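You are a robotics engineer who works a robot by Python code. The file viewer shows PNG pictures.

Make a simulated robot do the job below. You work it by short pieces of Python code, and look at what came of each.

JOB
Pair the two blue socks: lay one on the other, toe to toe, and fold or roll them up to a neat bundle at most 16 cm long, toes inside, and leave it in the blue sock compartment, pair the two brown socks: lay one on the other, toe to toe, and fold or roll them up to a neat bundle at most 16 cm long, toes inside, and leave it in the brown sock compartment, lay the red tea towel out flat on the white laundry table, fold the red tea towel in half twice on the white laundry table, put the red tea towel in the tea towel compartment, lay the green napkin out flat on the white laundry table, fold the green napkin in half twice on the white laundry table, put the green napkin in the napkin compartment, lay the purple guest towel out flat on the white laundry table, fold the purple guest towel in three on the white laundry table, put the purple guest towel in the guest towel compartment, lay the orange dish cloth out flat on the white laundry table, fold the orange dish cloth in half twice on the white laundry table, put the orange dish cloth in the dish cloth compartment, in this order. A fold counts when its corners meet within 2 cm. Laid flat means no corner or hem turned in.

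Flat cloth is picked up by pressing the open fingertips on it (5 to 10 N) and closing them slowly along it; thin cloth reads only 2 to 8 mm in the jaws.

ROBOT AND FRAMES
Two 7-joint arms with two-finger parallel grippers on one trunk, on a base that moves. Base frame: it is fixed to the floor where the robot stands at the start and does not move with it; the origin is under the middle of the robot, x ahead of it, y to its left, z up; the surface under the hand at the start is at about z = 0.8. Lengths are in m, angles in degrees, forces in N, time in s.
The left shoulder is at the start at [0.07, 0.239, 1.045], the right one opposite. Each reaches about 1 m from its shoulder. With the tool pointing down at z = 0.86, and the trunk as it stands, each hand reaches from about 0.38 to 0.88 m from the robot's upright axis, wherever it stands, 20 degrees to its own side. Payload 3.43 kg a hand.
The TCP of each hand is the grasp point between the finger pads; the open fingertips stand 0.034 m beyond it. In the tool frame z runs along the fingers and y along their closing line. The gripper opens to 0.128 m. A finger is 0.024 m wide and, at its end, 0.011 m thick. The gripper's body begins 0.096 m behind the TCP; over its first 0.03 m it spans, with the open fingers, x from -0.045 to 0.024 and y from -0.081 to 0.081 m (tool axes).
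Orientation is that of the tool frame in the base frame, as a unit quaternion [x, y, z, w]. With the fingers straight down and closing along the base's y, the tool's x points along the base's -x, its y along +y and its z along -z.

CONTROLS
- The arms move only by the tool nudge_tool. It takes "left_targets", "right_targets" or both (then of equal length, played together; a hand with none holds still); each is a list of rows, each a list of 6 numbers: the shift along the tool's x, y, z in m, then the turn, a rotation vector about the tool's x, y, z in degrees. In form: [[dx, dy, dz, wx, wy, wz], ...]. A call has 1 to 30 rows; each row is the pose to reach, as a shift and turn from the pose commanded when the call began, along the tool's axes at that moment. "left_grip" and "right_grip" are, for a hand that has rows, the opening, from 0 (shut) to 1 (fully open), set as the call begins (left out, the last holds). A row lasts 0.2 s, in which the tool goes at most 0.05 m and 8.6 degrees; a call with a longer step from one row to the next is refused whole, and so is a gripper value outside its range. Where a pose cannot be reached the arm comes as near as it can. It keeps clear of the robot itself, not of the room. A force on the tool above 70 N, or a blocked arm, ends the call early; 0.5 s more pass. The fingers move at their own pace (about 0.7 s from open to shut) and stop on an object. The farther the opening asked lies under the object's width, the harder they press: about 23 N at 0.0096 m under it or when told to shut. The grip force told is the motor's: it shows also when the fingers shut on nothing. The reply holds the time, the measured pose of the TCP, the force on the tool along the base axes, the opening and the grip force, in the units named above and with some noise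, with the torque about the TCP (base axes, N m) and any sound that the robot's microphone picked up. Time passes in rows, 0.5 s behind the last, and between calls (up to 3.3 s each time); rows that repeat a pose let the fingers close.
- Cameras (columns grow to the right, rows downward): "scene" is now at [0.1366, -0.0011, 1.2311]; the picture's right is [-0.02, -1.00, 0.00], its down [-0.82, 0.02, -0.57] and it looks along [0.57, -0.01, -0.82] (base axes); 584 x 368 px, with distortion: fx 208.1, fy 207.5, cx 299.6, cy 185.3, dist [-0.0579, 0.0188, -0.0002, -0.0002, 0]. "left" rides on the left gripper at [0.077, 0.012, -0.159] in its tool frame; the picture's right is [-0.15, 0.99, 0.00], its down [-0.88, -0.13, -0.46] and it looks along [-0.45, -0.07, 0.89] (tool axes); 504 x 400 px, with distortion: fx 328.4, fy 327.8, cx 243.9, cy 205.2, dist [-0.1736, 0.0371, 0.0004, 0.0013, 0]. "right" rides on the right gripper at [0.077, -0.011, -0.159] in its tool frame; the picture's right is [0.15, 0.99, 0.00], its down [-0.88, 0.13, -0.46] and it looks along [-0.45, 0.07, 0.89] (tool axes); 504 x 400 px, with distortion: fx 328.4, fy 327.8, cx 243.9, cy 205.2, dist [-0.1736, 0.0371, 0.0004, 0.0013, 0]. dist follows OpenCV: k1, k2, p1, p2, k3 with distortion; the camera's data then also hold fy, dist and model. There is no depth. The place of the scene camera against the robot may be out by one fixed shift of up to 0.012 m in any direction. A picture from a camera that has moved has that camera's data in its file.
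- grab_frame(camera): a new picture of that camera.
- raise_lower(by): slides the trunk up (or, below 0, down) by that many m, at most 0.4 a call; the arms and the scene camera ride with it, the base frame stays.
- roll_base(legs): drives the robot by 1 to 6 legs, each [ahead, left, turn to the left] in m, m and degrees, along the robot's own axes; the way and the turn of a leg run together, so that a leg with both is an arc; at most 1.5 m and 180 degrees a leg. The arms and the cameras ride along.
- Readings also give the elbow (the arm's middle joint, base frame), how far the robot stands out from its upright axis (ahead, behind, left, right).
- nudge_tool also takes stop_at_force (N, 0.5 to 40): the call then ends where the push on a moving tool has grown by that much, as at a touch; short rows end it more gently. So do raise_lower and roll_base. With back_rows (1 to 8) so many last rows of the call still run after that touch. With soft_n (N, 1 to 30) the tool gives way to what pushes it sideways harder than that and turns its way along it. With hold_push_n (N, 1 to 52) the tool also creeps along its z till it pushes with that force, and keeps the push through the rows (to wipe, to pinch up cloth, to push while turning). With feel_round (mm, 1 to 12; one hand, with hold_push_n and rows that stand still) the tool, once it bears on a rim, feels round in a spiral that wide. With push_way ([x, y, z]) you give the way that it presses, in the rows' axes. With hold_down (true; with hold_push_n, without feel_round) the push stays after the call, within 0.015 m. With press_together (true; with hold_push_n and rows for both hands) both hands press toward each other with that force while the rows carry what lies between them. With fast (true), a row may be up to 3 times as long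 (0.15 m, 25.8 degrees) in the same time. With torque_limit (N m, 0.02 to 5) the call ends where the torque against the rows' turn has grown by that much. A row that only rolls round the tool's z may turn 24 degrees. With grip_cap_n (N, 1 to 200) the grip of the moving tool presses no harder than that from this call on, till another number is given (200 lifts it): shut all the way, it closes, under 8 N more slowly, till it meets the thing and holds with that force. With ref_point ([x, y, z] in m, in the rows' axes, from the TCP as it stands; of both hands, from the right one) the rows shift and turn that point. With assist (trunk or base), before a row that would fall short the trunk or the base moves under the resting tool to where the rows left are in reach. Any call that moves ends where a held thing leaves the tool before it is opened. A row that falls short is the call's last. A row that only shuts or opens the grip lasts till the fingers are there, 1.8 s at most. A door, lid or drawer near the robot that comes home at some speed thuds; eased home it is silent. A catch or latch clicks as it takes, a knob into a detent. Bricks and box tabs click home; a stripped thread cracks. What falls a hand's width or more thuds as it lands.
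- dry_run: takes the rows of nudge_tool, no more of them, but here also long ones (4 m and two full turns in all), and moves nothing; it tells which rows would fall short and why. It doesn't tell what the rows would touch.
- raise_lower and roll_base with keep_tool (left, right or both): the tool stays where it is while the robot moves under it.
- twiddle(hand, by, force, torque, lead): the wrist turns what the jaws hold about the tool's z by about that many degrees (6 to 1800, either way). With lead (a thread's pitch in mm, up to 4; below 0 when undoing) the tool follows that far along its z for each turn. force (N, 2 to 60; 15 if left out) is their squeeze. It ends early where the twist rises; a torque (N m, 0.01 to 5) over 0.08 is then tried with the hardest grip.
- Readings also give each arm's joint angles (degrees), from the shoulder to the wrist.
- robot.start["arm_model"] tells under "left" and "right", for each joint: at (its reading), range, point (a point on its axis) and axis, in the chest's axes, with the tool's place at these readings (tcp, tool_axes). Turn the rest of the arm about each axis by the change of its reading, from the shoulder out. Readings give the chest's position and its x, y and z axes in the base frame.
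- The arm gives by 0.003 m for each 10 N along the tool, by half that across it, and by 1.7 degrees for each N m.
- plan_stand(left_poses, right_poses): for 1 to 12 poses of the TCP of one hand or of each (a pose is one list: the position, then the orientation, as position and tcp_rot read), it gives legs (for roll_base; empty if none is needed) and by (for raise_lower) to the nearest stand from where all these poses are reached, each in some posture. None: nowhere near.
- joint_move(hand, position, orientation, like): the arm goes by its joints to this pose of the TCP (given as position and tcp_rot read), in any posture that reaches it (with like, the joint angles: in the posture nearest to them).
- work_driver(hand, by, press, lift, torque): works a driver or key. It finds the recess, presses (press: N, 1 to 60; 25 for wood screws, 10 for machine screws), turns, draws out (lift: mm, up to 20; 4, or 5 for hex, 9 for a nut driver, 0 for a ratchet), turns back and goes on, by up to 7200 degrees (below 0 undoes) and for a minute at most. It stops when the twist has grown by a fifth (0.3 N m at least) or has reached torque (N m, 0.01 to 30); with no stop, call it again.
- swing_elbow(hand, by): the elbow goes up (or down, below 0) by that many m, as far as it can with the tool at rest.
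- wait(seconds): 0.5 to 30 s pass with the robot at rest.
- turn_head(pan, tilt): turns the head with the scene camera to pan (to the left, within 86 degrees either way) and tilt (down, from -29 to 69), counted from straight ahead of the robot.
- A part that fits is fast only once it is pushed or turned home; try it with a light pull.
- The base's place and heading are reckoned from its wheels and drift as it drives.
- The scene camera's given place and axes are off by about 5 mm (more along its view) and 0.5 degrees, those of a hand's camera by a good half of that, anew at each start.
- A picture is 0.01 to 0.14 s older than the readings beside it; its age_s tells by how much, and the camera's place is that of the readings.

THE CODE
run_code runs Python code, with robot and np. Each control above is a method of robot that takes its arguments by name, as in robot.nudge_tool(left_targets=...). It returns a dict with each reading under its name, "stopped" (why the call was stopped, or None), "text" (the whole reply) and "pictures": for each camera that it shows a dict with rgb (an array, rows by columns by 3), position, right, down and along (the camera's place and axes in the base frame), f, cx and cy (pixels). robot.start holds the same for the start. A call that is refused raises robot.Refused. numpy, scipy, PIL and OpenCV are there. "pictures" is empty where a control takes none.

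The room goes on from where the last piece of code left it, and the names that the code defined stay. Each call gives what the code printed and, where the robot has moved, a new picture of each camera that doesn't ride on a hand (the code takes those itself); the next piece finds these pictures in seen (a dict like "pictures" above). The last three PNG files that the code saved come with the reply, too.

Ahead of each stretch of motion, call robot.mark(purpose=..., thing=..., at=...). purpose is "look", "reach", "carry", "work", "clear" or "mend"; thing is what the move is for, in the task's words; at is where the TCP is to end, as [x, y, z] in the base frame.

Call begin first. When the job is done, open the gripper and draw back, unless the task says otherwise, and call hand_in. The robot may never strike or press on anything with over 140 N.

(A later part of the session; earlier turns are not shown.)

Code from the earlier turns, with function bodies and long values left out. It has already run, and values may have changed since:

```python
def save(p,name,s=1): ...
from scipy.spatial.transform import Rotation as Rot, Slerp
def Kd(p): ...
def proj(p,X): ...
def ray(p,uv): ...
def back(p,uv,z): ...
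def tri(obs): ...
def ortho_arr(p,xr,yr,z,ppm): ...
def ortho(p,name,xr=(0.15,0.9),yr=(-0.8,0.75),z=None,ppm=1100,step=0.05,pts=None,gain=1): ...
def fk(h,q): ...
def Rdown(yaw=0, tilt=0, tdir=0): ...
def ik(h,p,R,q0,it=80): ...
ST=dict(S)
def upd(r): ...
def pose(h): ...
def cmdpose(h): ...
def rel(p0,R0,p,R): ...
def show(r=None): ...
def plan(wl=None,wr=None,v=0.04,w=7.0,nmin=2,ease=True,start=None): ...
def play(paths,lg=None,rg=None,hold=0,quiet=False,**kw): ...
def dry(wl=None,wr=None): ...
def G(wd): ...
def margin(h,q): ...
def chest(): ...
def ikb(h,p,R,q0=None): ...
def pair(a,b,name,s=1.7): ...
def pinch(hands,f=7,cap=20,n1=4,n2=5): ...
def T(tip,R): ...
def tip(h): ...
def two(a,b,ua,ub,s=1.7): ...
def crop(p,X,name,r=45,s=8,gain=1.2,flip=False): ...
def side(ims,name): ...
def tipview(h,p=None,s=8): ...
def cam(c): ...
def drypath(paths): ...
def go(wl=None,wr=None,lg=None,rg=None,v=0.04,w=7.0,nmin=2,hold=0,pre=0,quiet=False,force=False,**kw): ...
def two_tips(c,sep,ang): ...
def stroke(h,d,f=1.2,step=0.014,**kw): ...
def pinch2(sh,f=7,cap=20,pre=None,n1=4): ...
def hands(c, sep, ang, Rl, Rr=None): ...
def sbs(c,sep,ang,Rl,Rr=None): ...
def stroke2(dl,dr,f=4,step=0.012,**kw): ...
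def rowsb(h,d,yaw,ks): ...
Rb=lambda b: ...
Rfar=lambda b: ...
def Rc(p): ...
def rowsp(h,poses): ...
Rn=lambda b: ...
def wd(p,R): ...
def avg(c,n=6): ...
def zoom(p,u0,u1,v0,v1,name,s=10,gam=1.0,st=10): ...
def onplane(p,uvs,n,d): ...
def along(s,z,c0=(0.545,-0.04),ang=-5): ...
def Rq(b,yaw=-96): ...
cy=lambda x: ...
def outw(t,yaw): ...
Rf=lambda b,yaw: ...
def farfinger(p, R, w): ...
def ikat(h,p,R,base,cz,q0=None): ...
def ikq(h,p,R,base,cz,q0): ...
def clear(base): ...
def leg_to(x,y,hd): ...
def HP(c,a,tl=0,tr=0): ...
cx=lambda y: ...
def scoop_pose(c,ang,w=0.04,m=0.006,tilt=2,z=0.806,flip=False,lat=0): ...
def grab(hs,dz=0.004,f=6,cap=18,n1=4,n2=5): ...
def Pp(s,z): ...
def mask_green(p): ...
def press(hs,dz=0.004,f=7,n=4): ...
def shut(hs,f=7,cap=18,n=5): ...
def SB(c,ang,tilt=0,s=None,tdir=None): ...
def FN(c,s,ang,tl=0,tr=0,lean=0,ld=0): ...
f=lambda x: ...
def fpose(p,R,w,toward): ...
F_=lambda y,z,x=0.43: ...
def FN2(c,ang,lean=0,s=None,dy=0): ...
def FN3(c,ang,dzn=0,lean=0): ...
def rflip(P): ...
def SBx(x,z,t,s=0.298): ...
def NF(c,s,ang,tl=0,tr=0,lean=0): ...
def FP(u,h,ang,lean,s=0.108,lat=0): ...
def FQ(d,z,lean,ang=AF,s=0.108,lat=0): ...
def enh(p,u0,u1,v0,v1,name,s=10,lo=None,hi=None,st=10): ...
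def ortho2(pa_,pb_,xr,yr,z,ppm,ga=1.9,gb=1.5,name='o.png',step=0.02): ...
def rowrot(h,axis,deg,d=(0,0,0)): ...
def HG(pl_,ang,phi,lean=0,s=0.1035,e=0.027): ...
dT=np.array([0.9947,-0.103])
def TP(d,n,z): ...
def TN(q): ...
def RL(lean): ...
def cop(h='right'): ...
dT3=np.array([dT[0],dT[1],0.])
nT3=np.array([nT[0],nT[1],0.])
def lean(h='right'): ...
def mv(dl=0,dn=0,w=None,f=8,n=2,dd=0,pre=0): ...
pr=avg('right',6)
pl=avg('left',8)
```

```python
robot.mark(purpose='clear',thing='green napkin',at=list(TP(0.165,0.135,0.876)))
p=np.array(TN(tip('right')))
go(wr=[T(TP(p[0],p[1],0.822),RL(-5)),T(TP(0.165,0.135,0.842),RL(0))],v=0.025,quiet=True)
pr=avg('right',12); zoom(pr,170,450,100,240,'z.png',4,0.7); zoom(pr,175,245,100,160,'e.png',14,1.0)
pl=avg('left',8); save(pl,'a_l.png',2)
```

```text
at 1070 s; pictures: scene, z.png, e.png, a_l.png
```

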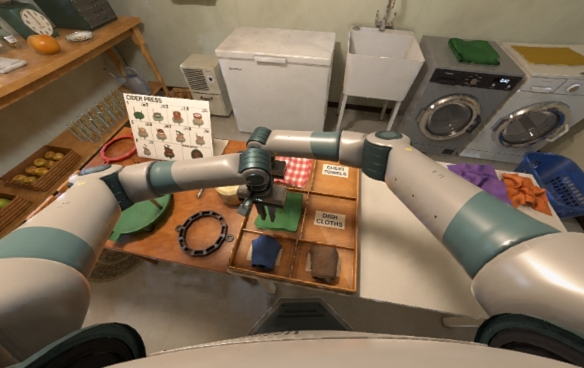

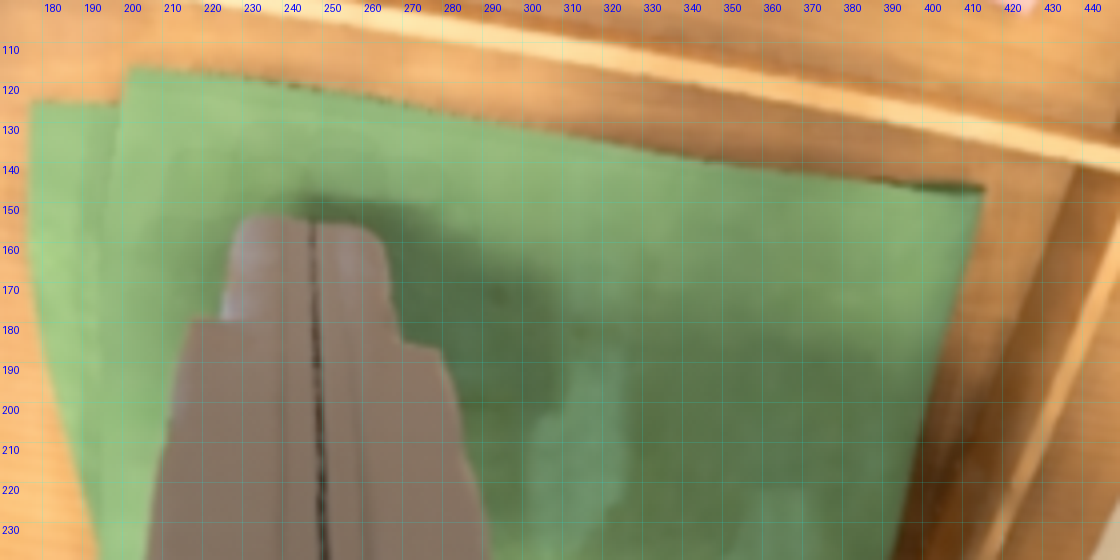

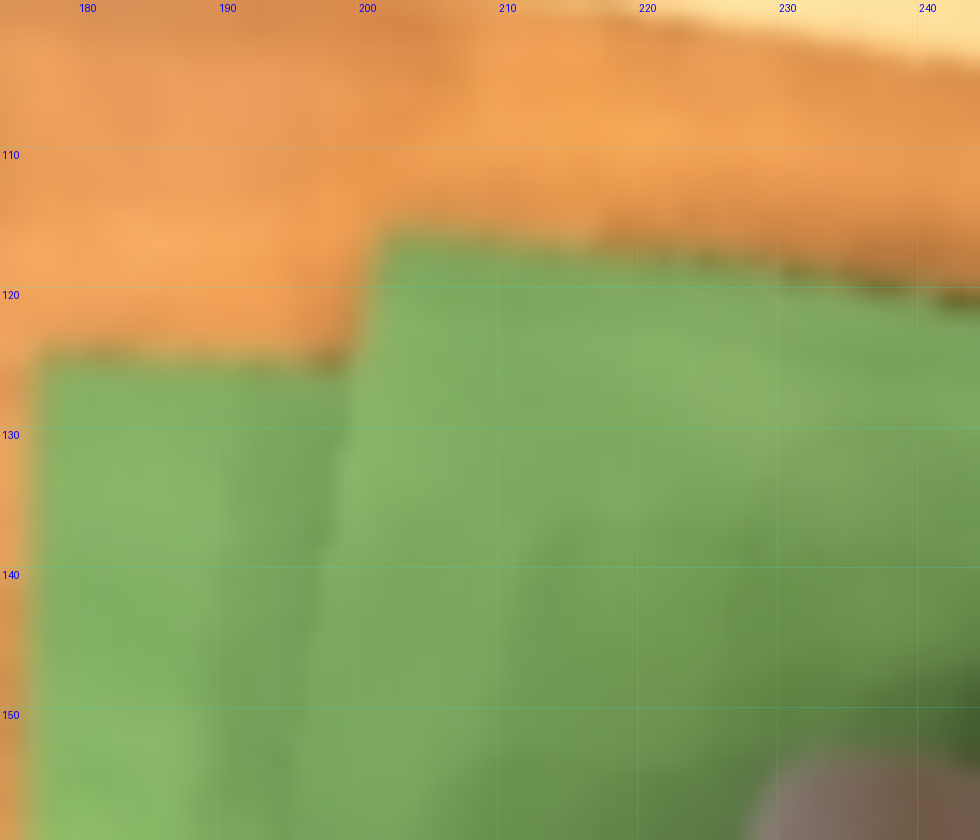

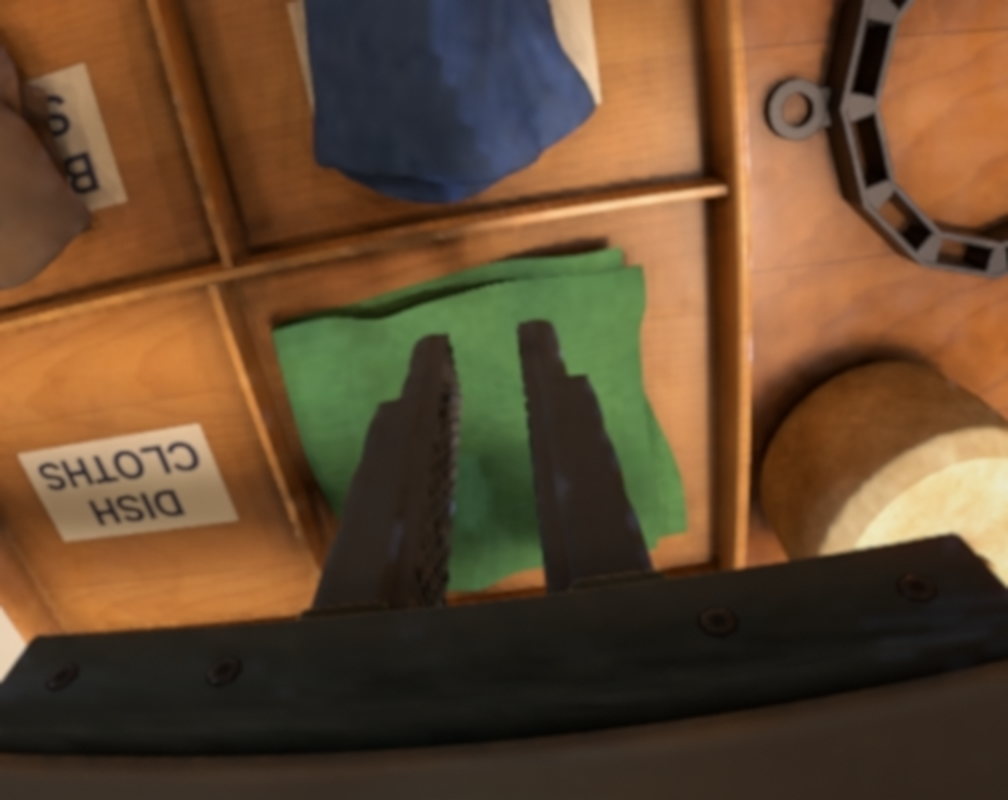

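```python
for uv in [(177,124.5),(201.5,116),(199.5,126),(195,155)]: print(uv,TN(back(pr,[uv],0.808)[0]))
for uv in [(321.5,133),(311,124),(322,160),(321,180)]: print(uv,TN(back(pl,[uv],0.808)[0]))
LH=Rdown(-5.9)
robot.mark(purpose='mend',thing='green napkin',at=list(TP(0.045,0.163,0.842)))
go(wl=[T(TP(0.044,0.155,0.85),LH),T(TP(0.046,0.163,0.8125),LH)],wr=[T(TP(0.168,0.151,0.828),RL(-5)),T(TP(0.168,0.154,0.814),RL(-6.5))],lg=G(0.003),rg=G(0.04),v=0.025,quiet=True)
r=press(['right'],0.004,10,4); cop()
r=press(['left'],0.004,4,4); cop('left')
pr=avg('right',6); zoom(pr,170,450,100,260,'z.png',4,0.7)
pl=avg('left',6); zoom(pl,120,400,100,300,'z2.png',4,0.7)
```

```text
(177, 124.5) (np.float64(0.1823), np.float64(0.1825), np.float64(0.808))
(201.5, 116) (np.float64(0.1906), np.float64(0.1659), np.float64(0.808))
(199.5, 126) (np.float64(0.1834), np.float64(0.1666), np.float64(0.808))
(195, 155) (np.float64(0.1615), np.float64(0.1678), np.float64(0.808))
(321.5, 133) (np.float64(0.032), np.float64(0.1717), np.float64(0.808))
(311, 124) (np.float64(0.0228), np.float64(0.1632), np.float64(0.808))
(322, 160) (np.float64(0.0569), np.float64(0.1705), np.float64(0.808))
(321, 180) (np.float64(0.0762), np.float64(0.1683), np.float64(0.808))
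right [0.5403 0.6173 0.8437] F [-1.6 -3.1 13.3] mean [-0.44 -1.74 12.88] tq [0.29 0.04 0.06] centre of pressure 0.0011 0.0297 zaxis [-0.0134 -0.1033 -0.9946]
tip (np.float64(0.1689), np.float64(0.154), np.float64(0.8099)) w 0.0391 F [-1.6 -3.1 13.3] cop d,n -0.002 0.0297
left [0.4193 0.6348 0.843 ] F [0.6 1.  6.6] mean [0.06 0.63 5.26] tq [-0.06  0.01  0.01] centre of pressure -0.0046 -0.0142 zaxis [-0.002   0.0001 -1.    ]
tip (np.float64(0.0467), np.float64(0.1625), np.float64(0.809)) w 0.0023 F [0.6 1.  6.6] cop d,n -0.0031 -0.0146
at 1074 s; pictures: scene, z.png, z2.png
```

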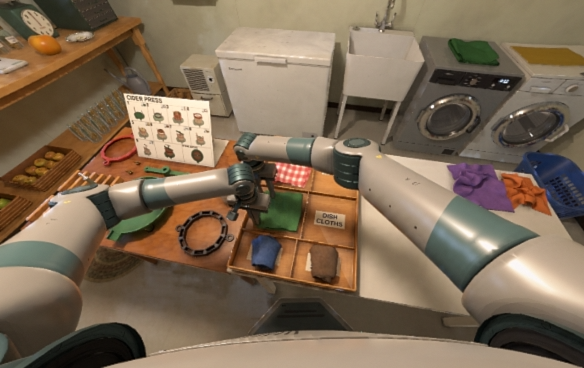

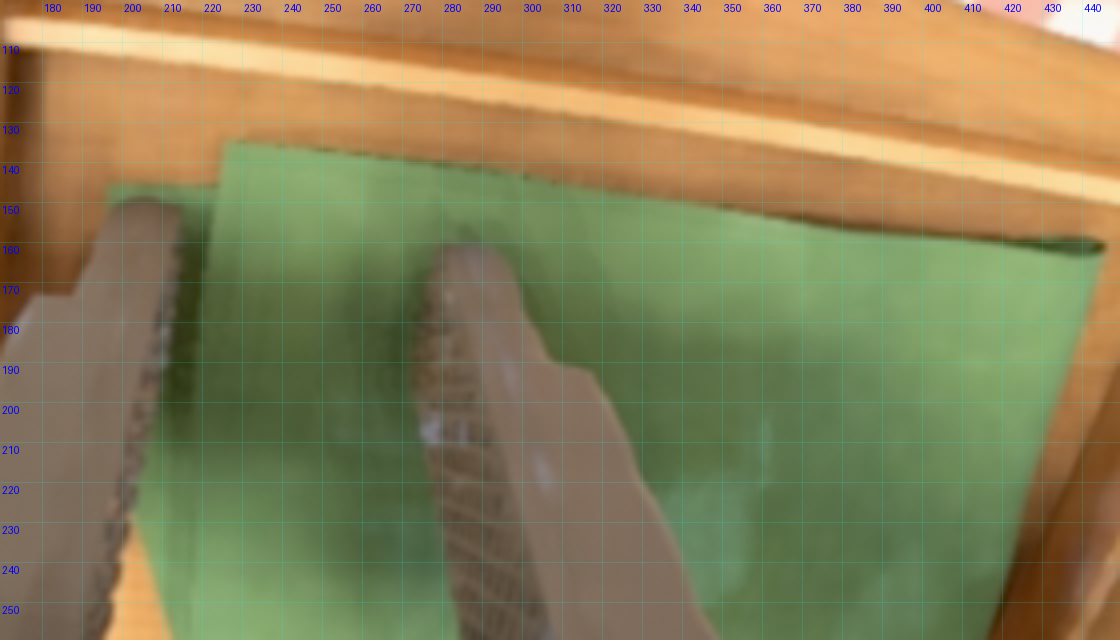

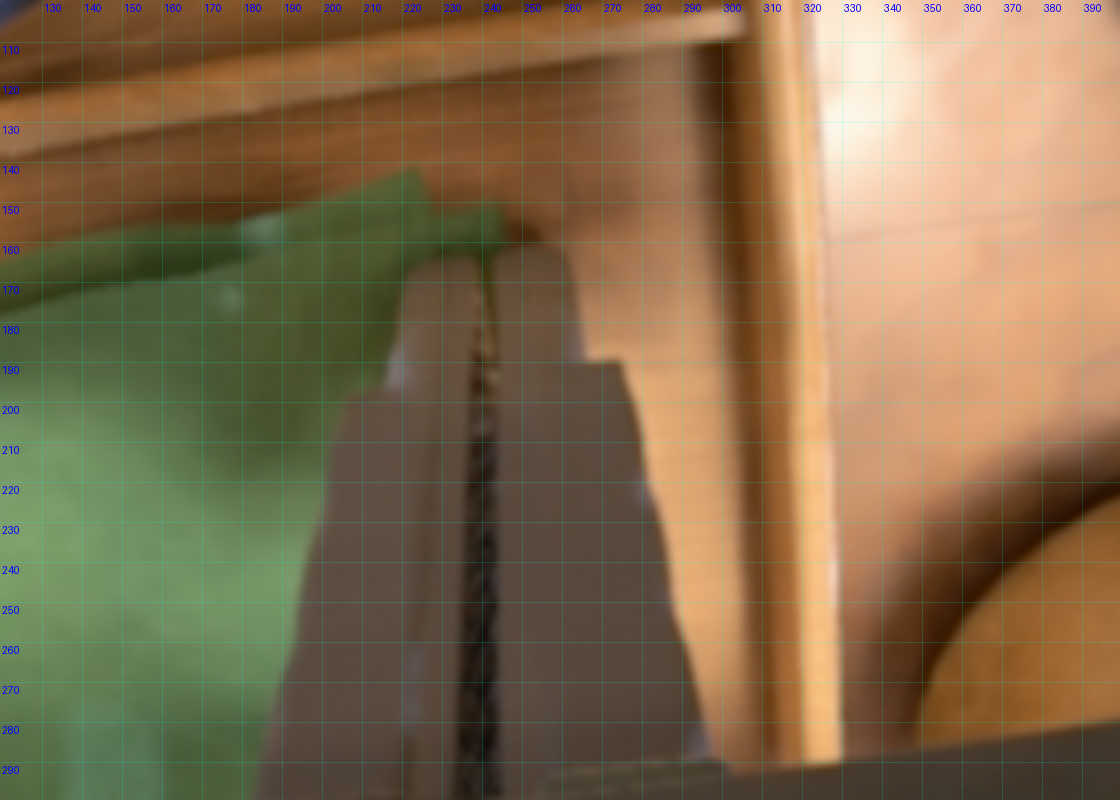

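```python
rows=rowsb('left',-dT*0.010,0,(0.5,1,1))
r=upd(robot.nudge_tool(left_targets=rows,hold_push_n=3.5)); cop('left'); cop('right')
pr=avg('right',8); zoom(pr,180,330,115,225,'z.png',7,0.7)
pl=avg('left',6); zoom(pl,120,400,100,300,'z2.png',4,0.7)
```

```text
tip (np.float64(0.0367), np.float64(0.1619), np.float64(0.8094)) w 0.0023 F [ 0.2 -1.1  2.2] cop d,n 0.008 -0.0186
tip (np.float64(0.169), np.float64(0.154), np.float64(0.81)) w 0.0391 F [-2.4 -1.2 12.4] cop d,n 0.0065 0.0251
at 1076 s; pictures: scene, z.png, z2.png
```

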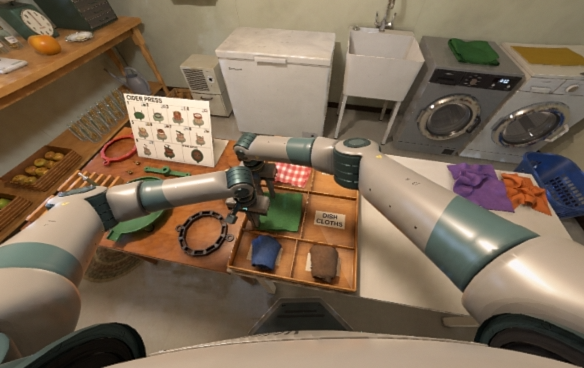

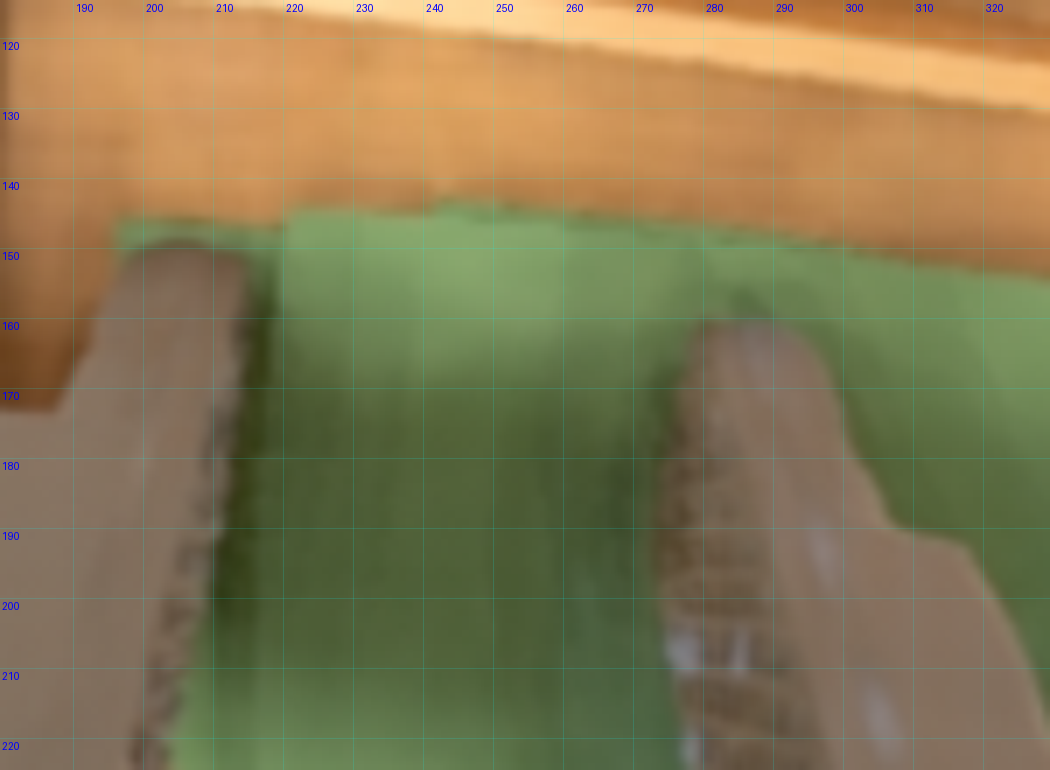

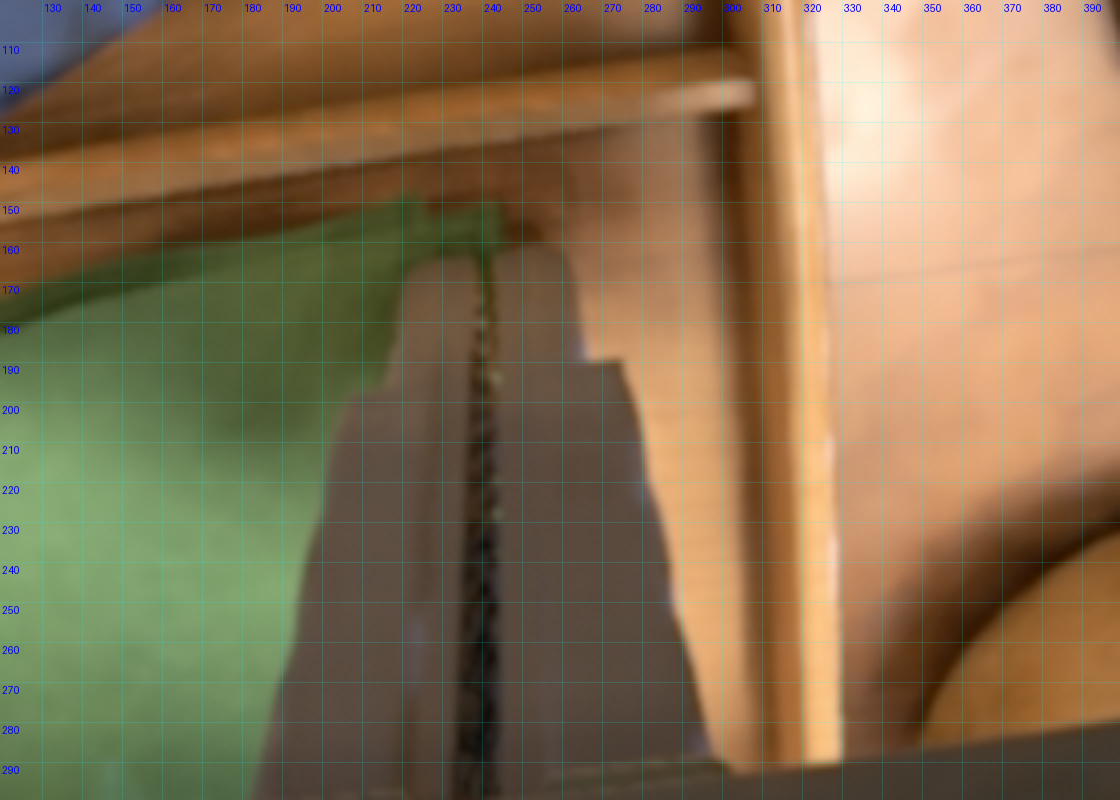

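```python
mv(2.6,0.0,n=3,f=9)
```

```text
tip (np.float64(0.1689), np.float64(0.1527), np.float64(0.8091)) w 0.0398 F [ 0.1 -0.2  8.5] cop d,n 0.0007 0.0234
  lean (np.float64(-3.68), np.float64(-0.15))
at 1077 s; pictures: scene
```

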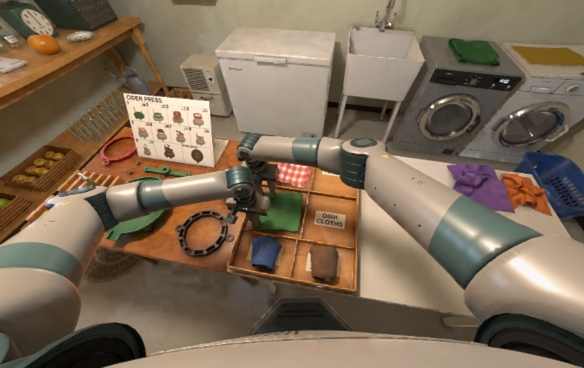

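```python
mv(0.9,0.0,n=2,f=9)
mv(0.55,-0.006,w=0.052,f=9)
pr=avg('right',8); zoom(pr,170,330,115,225,'z.png',7,0.7)
```

```text
tip (np.float64(0.1677), np.float64(0.154), np.float64(0.8095)) w 0.0401 F [ 0.5 -0.1  8.2] cop d,n -0.0009 0.0236
  lean (np.float64(-2.77), np.float64(-0.2))
tip (np.float64(0.1671), np.float64(0.1486), np.float64(0.808)) w 0.0524 F [-0.3  1.4  7.4] cop d,n 0.0032 0.0346
  lean (np.float64(-2.18), np.float64(0.0))
at 1079 s; pictures: scene, z.png
```

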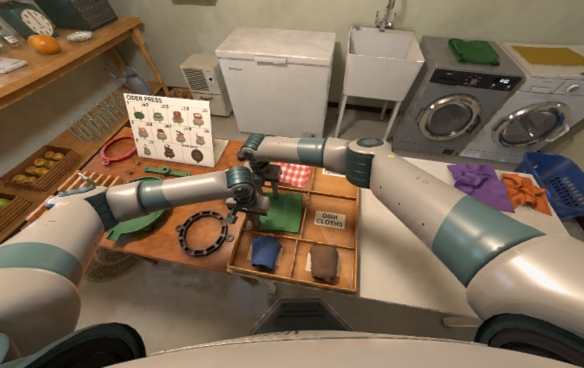

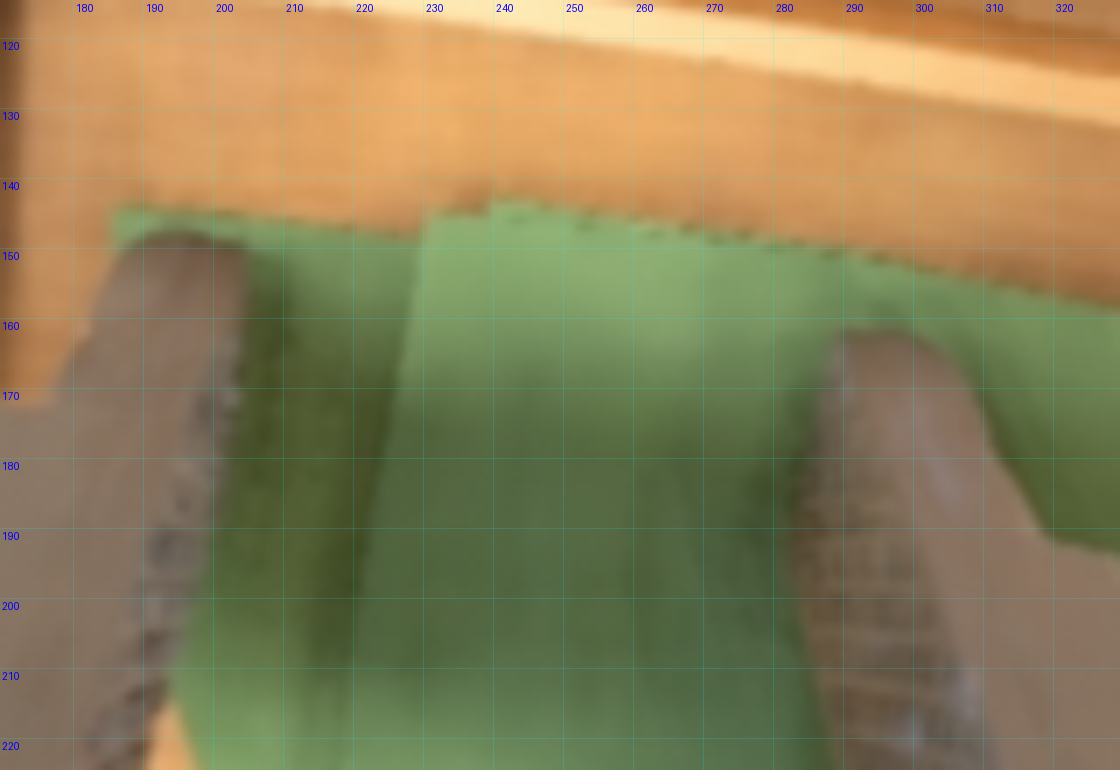

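```python
mv(0.45,-0.0065,w=0.065,f=9)
pr=avg('right',6); zoom(pr,150,350,115,225,'z0.png',6,0.7)
mv(0.3,-0.006,w=0.077,f=9)
pr=avg('right',8); zoom(pr,150,450,115,260,'z.png',4,0.7)
```

```text
tip (np.float64(0.1684), np.float64(0.1428), np.float64(0.8088)) w 0.0654 F [0.1 2.3 8.9] cop d,n 0.0028 0.0242
  lean (np.float64(-1.49), np.float64(0.08))
tip (np.float64(0.1672), np.float64(0.1361), np.float64(0.8082)) w 0.0771 F [0.1 2.1 8. ] cop d,n 0.0009 0.0238
  lean (np.float64(-1.38), np.float64(-0.04))
at 1080 s; pictures: scene, z0.png, z.png
```

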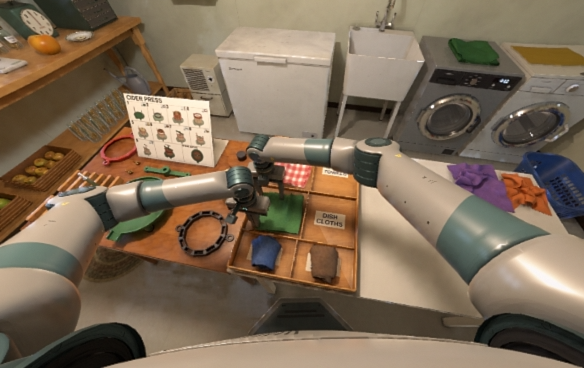

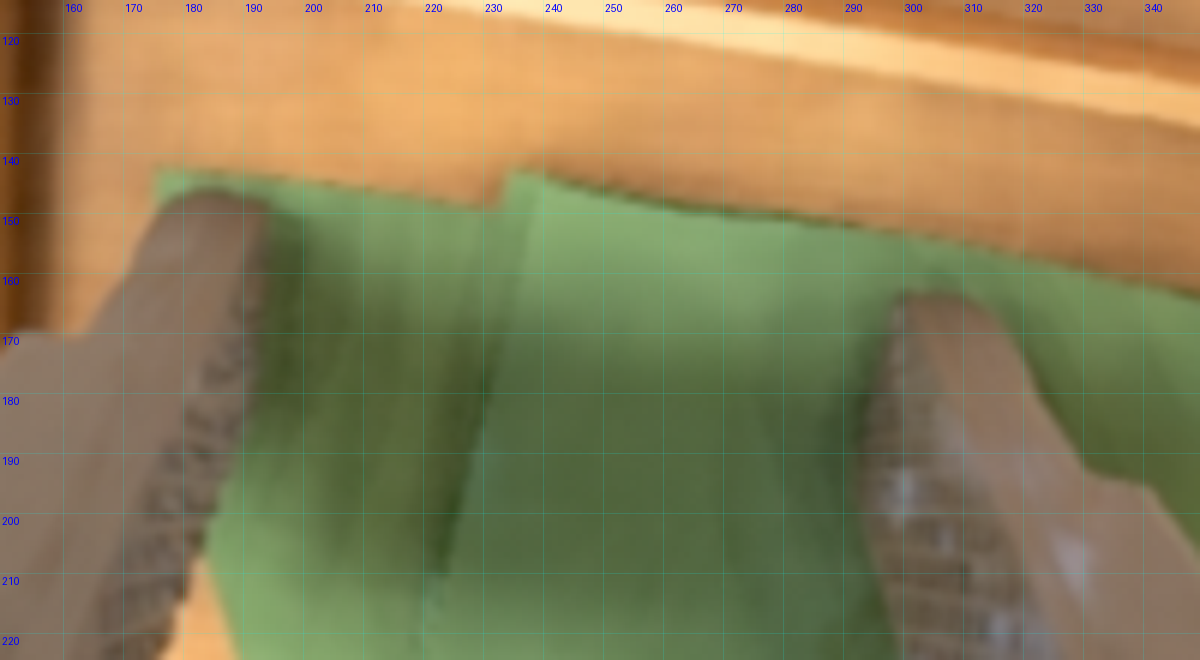

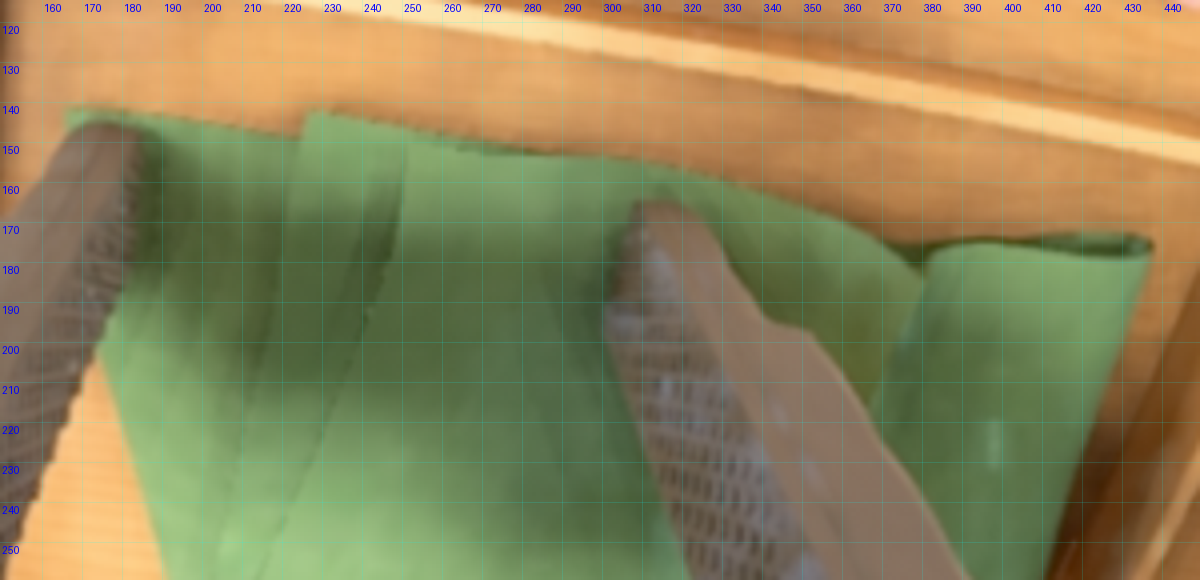

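```python
p0,R0=cmdpose('right'); pt,Rt=T(TP(0.1715,0.1592,0.8115),RL(-2.6))
pm=p0+np.array([0,0,0.009])
r=upd(robot.nudge_tool(right_targets=[rel(p0,R0,pm,R0)]))
p0,R0=cmdpose('right'); row=rel(p0,R0,pt+[0,0,0.003],Rt); row2=rel(p0,R0,pt,Rt)
r=upd(robot.nudge_tool(right_targets=[row,row2],right_grip=G(0.0205)))
r=press(['right'],0.004,9,3); cop(); print(lean())
pr=avg('right',8)
zoom(pr,190,490,120,260,'z.png',4,0.7); zoom(pr,200,320,135,215,'z0.png',9,0.7)
```

```text
right [0.5433 0.6192 0.8423] F [-0.4 -1.5 12.5] mean [-0.59 -1.47 11.91] tq [-0.03  0.11  0.07] centre of pressure -0.0077 0.0017 zaxis [-0.0065 -0.0477 -0.9988]
tip (np.float64(0.1717), np.float64(0.1581), np.float64(0.8083)) w 0.0183 F [-0.4 -1.5 12.5] cop d,n -0.0078 0.0009
(np.float64(-2.76), np.float64(-0.09))
at 1083 s; pictures: scene, z.png, z0.png
```

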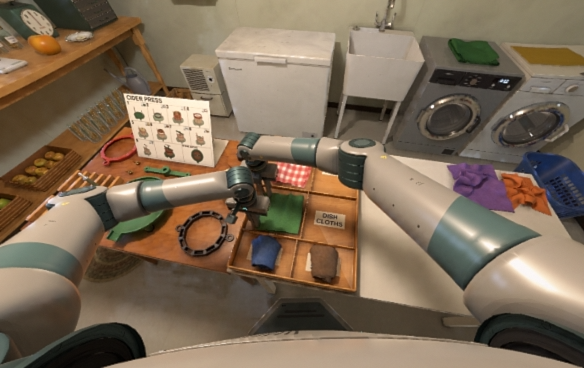

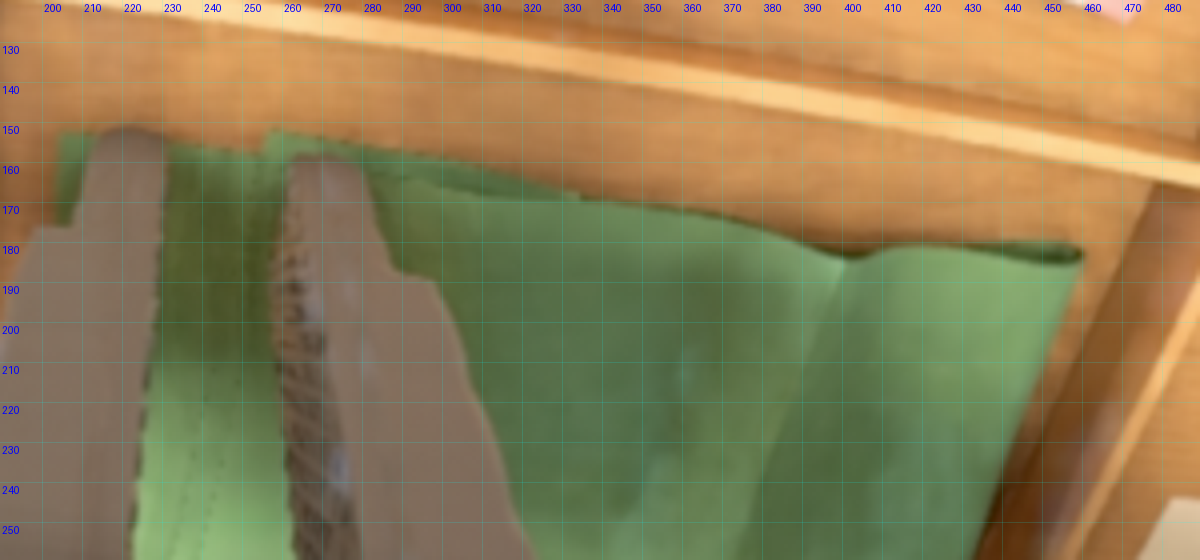

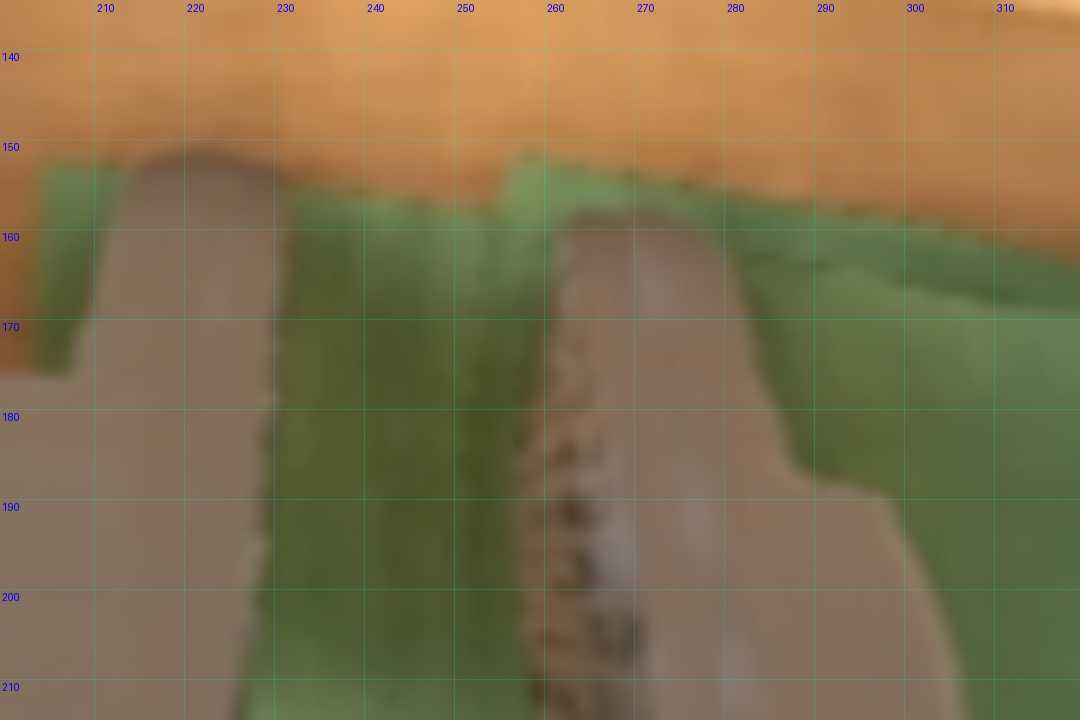

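```python
ya=12.0; rz=Rot.from_euler('z',ya,degrees=True).as_matrix(); aV=rz@nT3; bV=rz@dT3
def RE(ln,tl=14): return Rot.from_rotvec(bV*np.radians(ln)).as_matrix()@Rot.from_rotvec(aV*np.radians(tl)).as_matrix()@Rdown(-185.9+ya)
Re=RE(-2.3); print(Re[:,2]@bV,Re[:,2]@aV,Re[:,0]@bV)
EP=np.array([0.012,0,0.034])
M=np.array(TP(0.1848,0.1590,0.812)); p0,R0=cmdpose('right')
go(wr=[(p0+[0,0,0.009],R0),(M+[0,0,0.002]-Re@EP,Re),(M-Re@EP,Re)],v=0.02,quiet=True)
def edge():
    p,R=pose('right'); e=p+R@EP; F=np.array(ST['right_contact_force']); Tq=np.array(ST['right_torque'])+np.cross(p-e,F)
    c=np.array([-Tq[1],Tq[0],0])/max(F[2],1); print('edge',np.round(TN(e),4),'w',ST['right_width'],'F',F,'cop b,a',round(c@bV,4),round(c@aV,4),'lean',round(np.degrees(np.arcsin(R[:,1]@[0,0,1])),2))
def mve(dl=0,da=0,w=None,f=9,n=2,dz=0):
    p0,R0=cmdpose('right'); rows=[rowrot('right',bV,dl,aV*da+np.array([0,0,-dz]))]*n
    kw={} if w is None else dict(right_grip=G(w))
    upd(robot.nudge_tool(right_targets=rows,hold_push_n=f,ref_point=list(EP),push_way=list(R0.T@np.array([0,0,-1.])),**kw)); edge()
mve(dz=0.004,n=4)
pr=avg('right',8); zoom(pr,190,490,120,260,'z.png',4,0.7); zoom(pr,200,320,135,215,'z0.png',9,0.7)
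```

```text
-0.24193077883434702 -0.03894110667203705 0.9703126032605698
edge [0.1868 0.1601 0.8078] w 0.0195 F [-1.  -2.4 10.1] cop b,a -0.0015 0.0235 lean 1.91
at 1086 s; pictures: scene, z.png, z0.png
```

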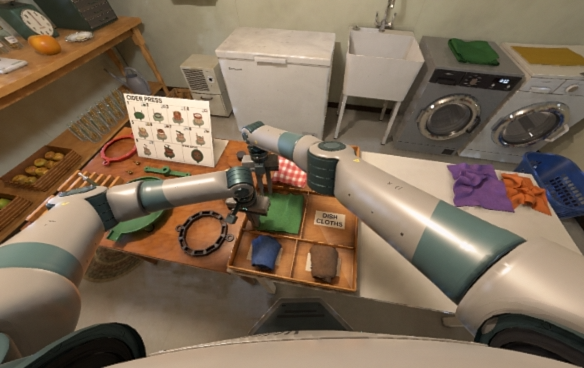

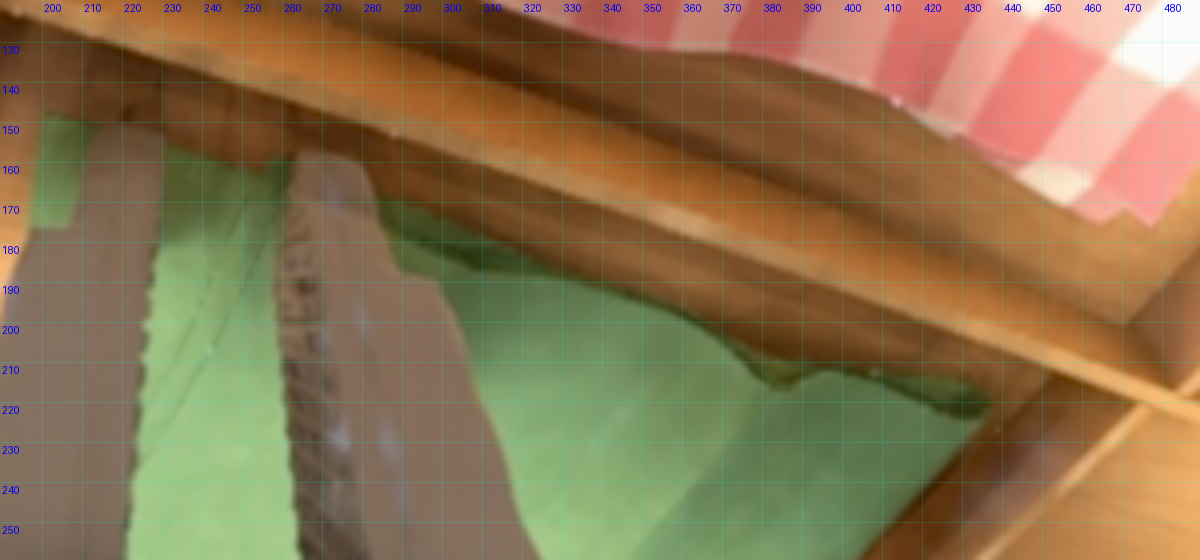

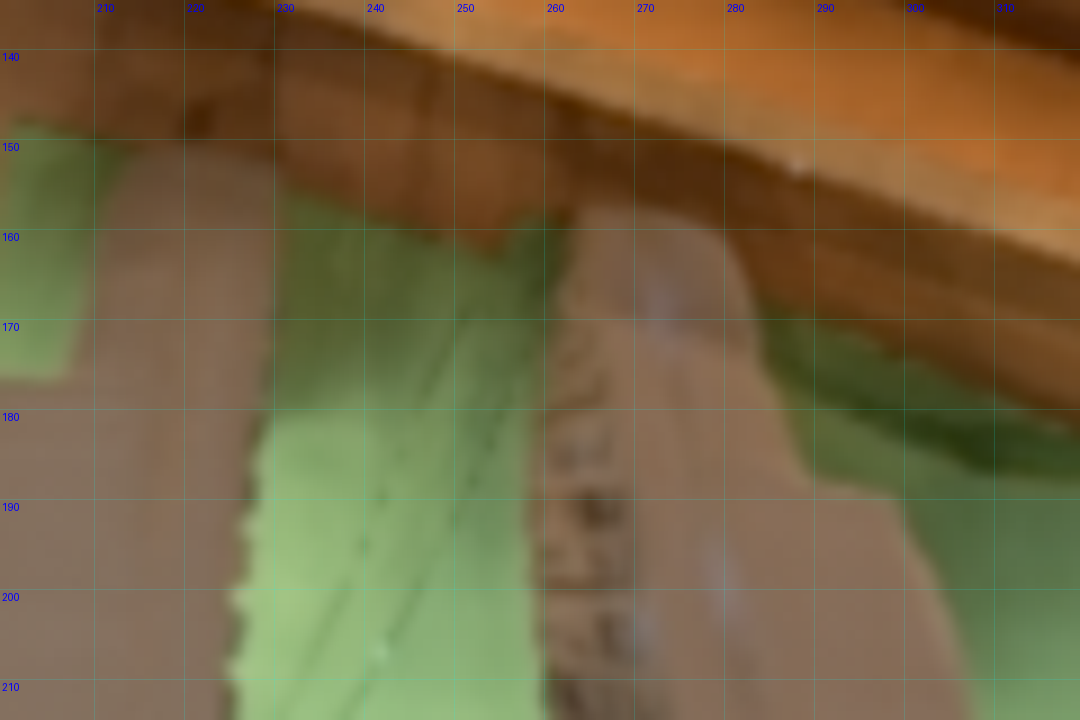

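```python
p0,R0=cmdpose('right'); pv=np.array([0.012,-0.014,0.034])
print('leading finger is at tool y sign',np.sign(R0[:,1]@aV))
pv[1]=0.014*np.sign(R0[:,1]@aV)
w1=np.array([0,0,-3.5]); w2=w1+bV*1.6
rows=[[0,0,0]+list(R0.T@w) for w in (w1,w2,w2,w2)]
upd(robot.nudge_tool(right_targets=rows,hold_push_n=9,ref_point=list(pv),push_way=list(R0.T@np.array([0,0,-1.]))))
ya=8.5; rz=Rot.from_euler('z',ya,degrees=True).as_matrix(); aV=rz@nT3; bV=rz@dT3
edge()
pr=avg('right',8); zoom(pr,190,330,135,225,'z0.png',8,0.6)
```

```text
leading finger is at tool y sign -1.0
edge [0.1845 0.1586 0.8075] w 0.0204 F [ 0.7 -0.7  8.4] cop b,a -0.0021 0.0186 lean 0.25
at 1087 s; pictures: scene, z0.png
```

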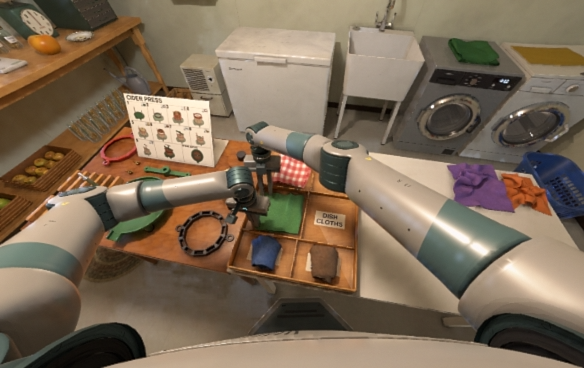

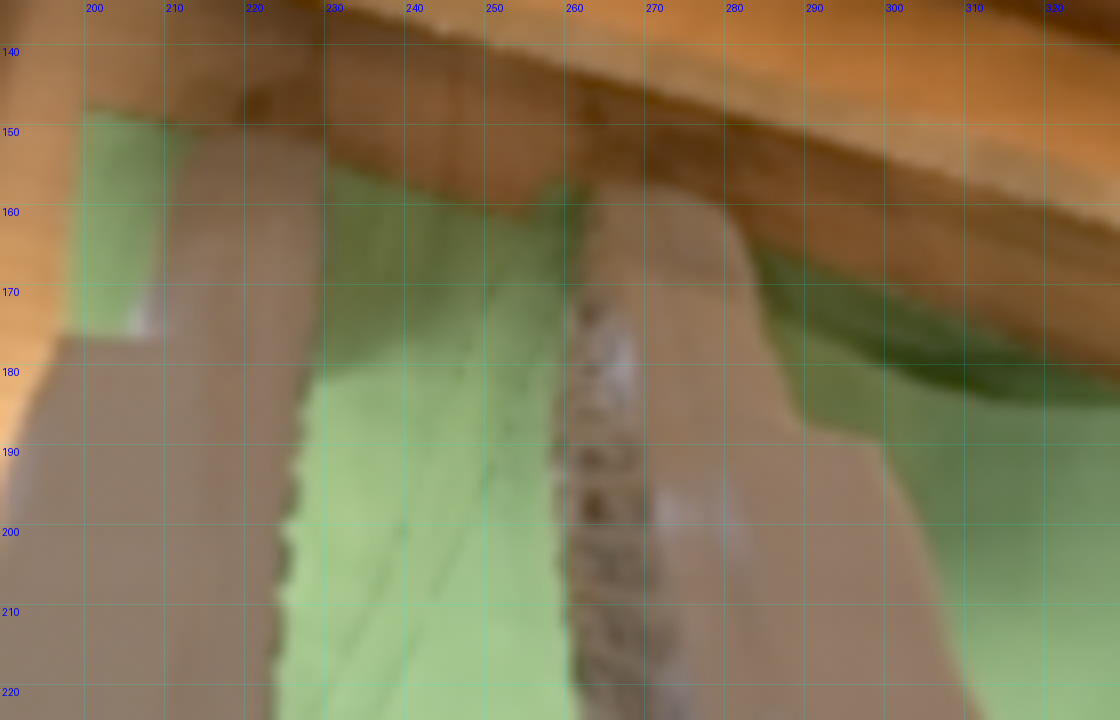

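```python
mve(1.2,0,n=3)
print(ST['right_torque'],ST['right_mean force'])
```

```text
edge [0.1845 0.1586 0.8073] w 0.0204 F [1.7 0.8 8.5] cop b,a -0.0 0.0021 lean -0.43
[0.05, -0.09, 0.01] [0.62, 0.37, 8.38]
at 1088 s; pictures: scene
```

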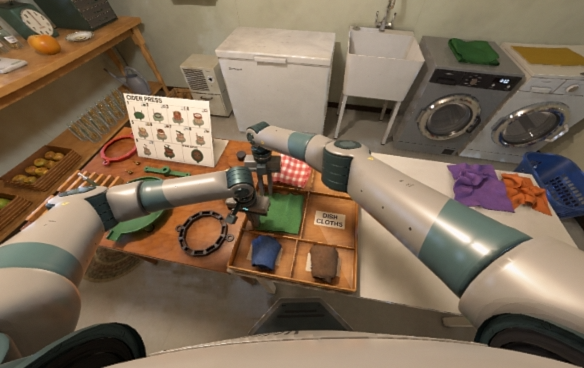

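```python
mve(0,0.004,w=0.0125,f=10,n=2)
pr=avg('right',8); zoom(pr,190,330,135,225,'z0.png',8,0.6); zoom(pr,190,490,120,260,'z.png',4,0.7)
```

```text
edge [0.1843 0.1625 0.8061] w 0.012 F [-1.2 -3.  10.9] cop b,a -0.0067 0.005 lean -0.67
at 1089 s; pictures: scene, z0.png, z.png
```

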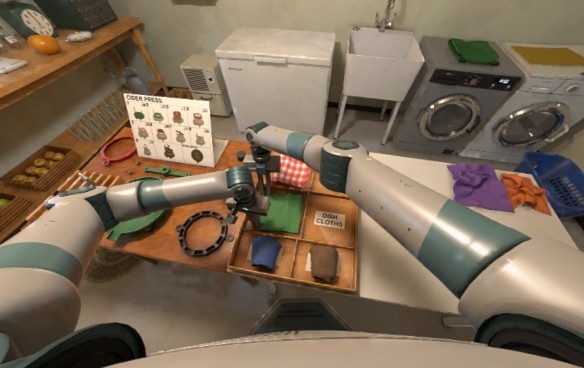

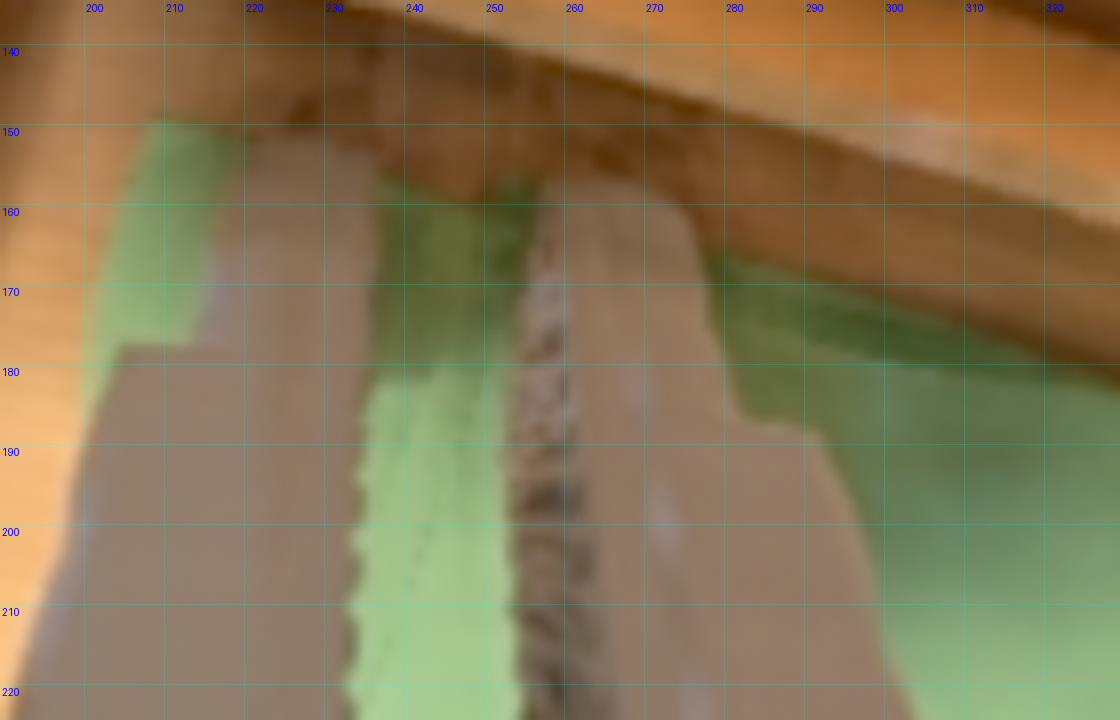

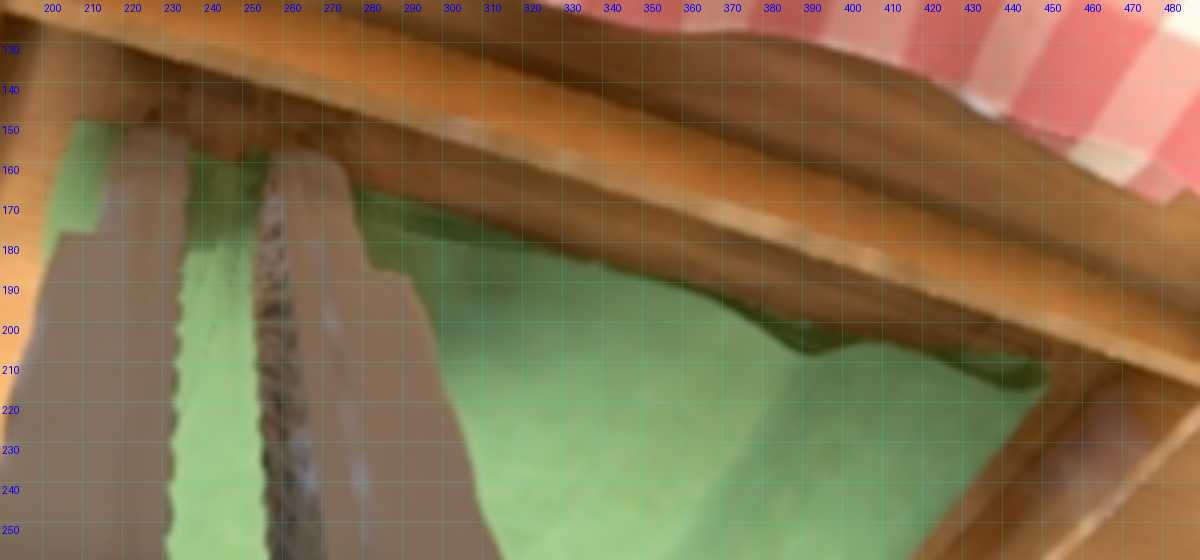

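```python
mve(0,-0.006,f=9,n=2)
mve(4.0,0,f=8,n=2)
mve(0,0.0065,w=0.025,f=8,n=2)
mve(-4.2,0,f=9,n=3)
pr=avg('right',8); zoom(pr,190,330,135,225,'z0.png',8,0.6); zoom(pr,190,490,120,260,'z.png',4,0.7)
```

```text
edge [0.1842 0.1593 0.8069] w 0.012 F [0.4 1.6 8.4] cop b,a -0.0031 -0.0027 lean -1.01
edge [0.1838 0.1578 0.8071] w 0.0114 F [-0.1  1.8  8.7] cop b,a -0.0061 -0.0169 lean -4.27
edge [0.1843 0.1621 0.8076] w 0.0252 F [-0.3 -2.6  8.9] cop b,a -0.0041 -0.0237 lean -4.28
edge [0.1842 0.1632 0.8064] w 0.0249 F [-0.7 -0.6  7.5] cop b,a -0.0005 -0.0108 lean -0.35
at 1092 s; pictures: scene, z0.png, z.png
```

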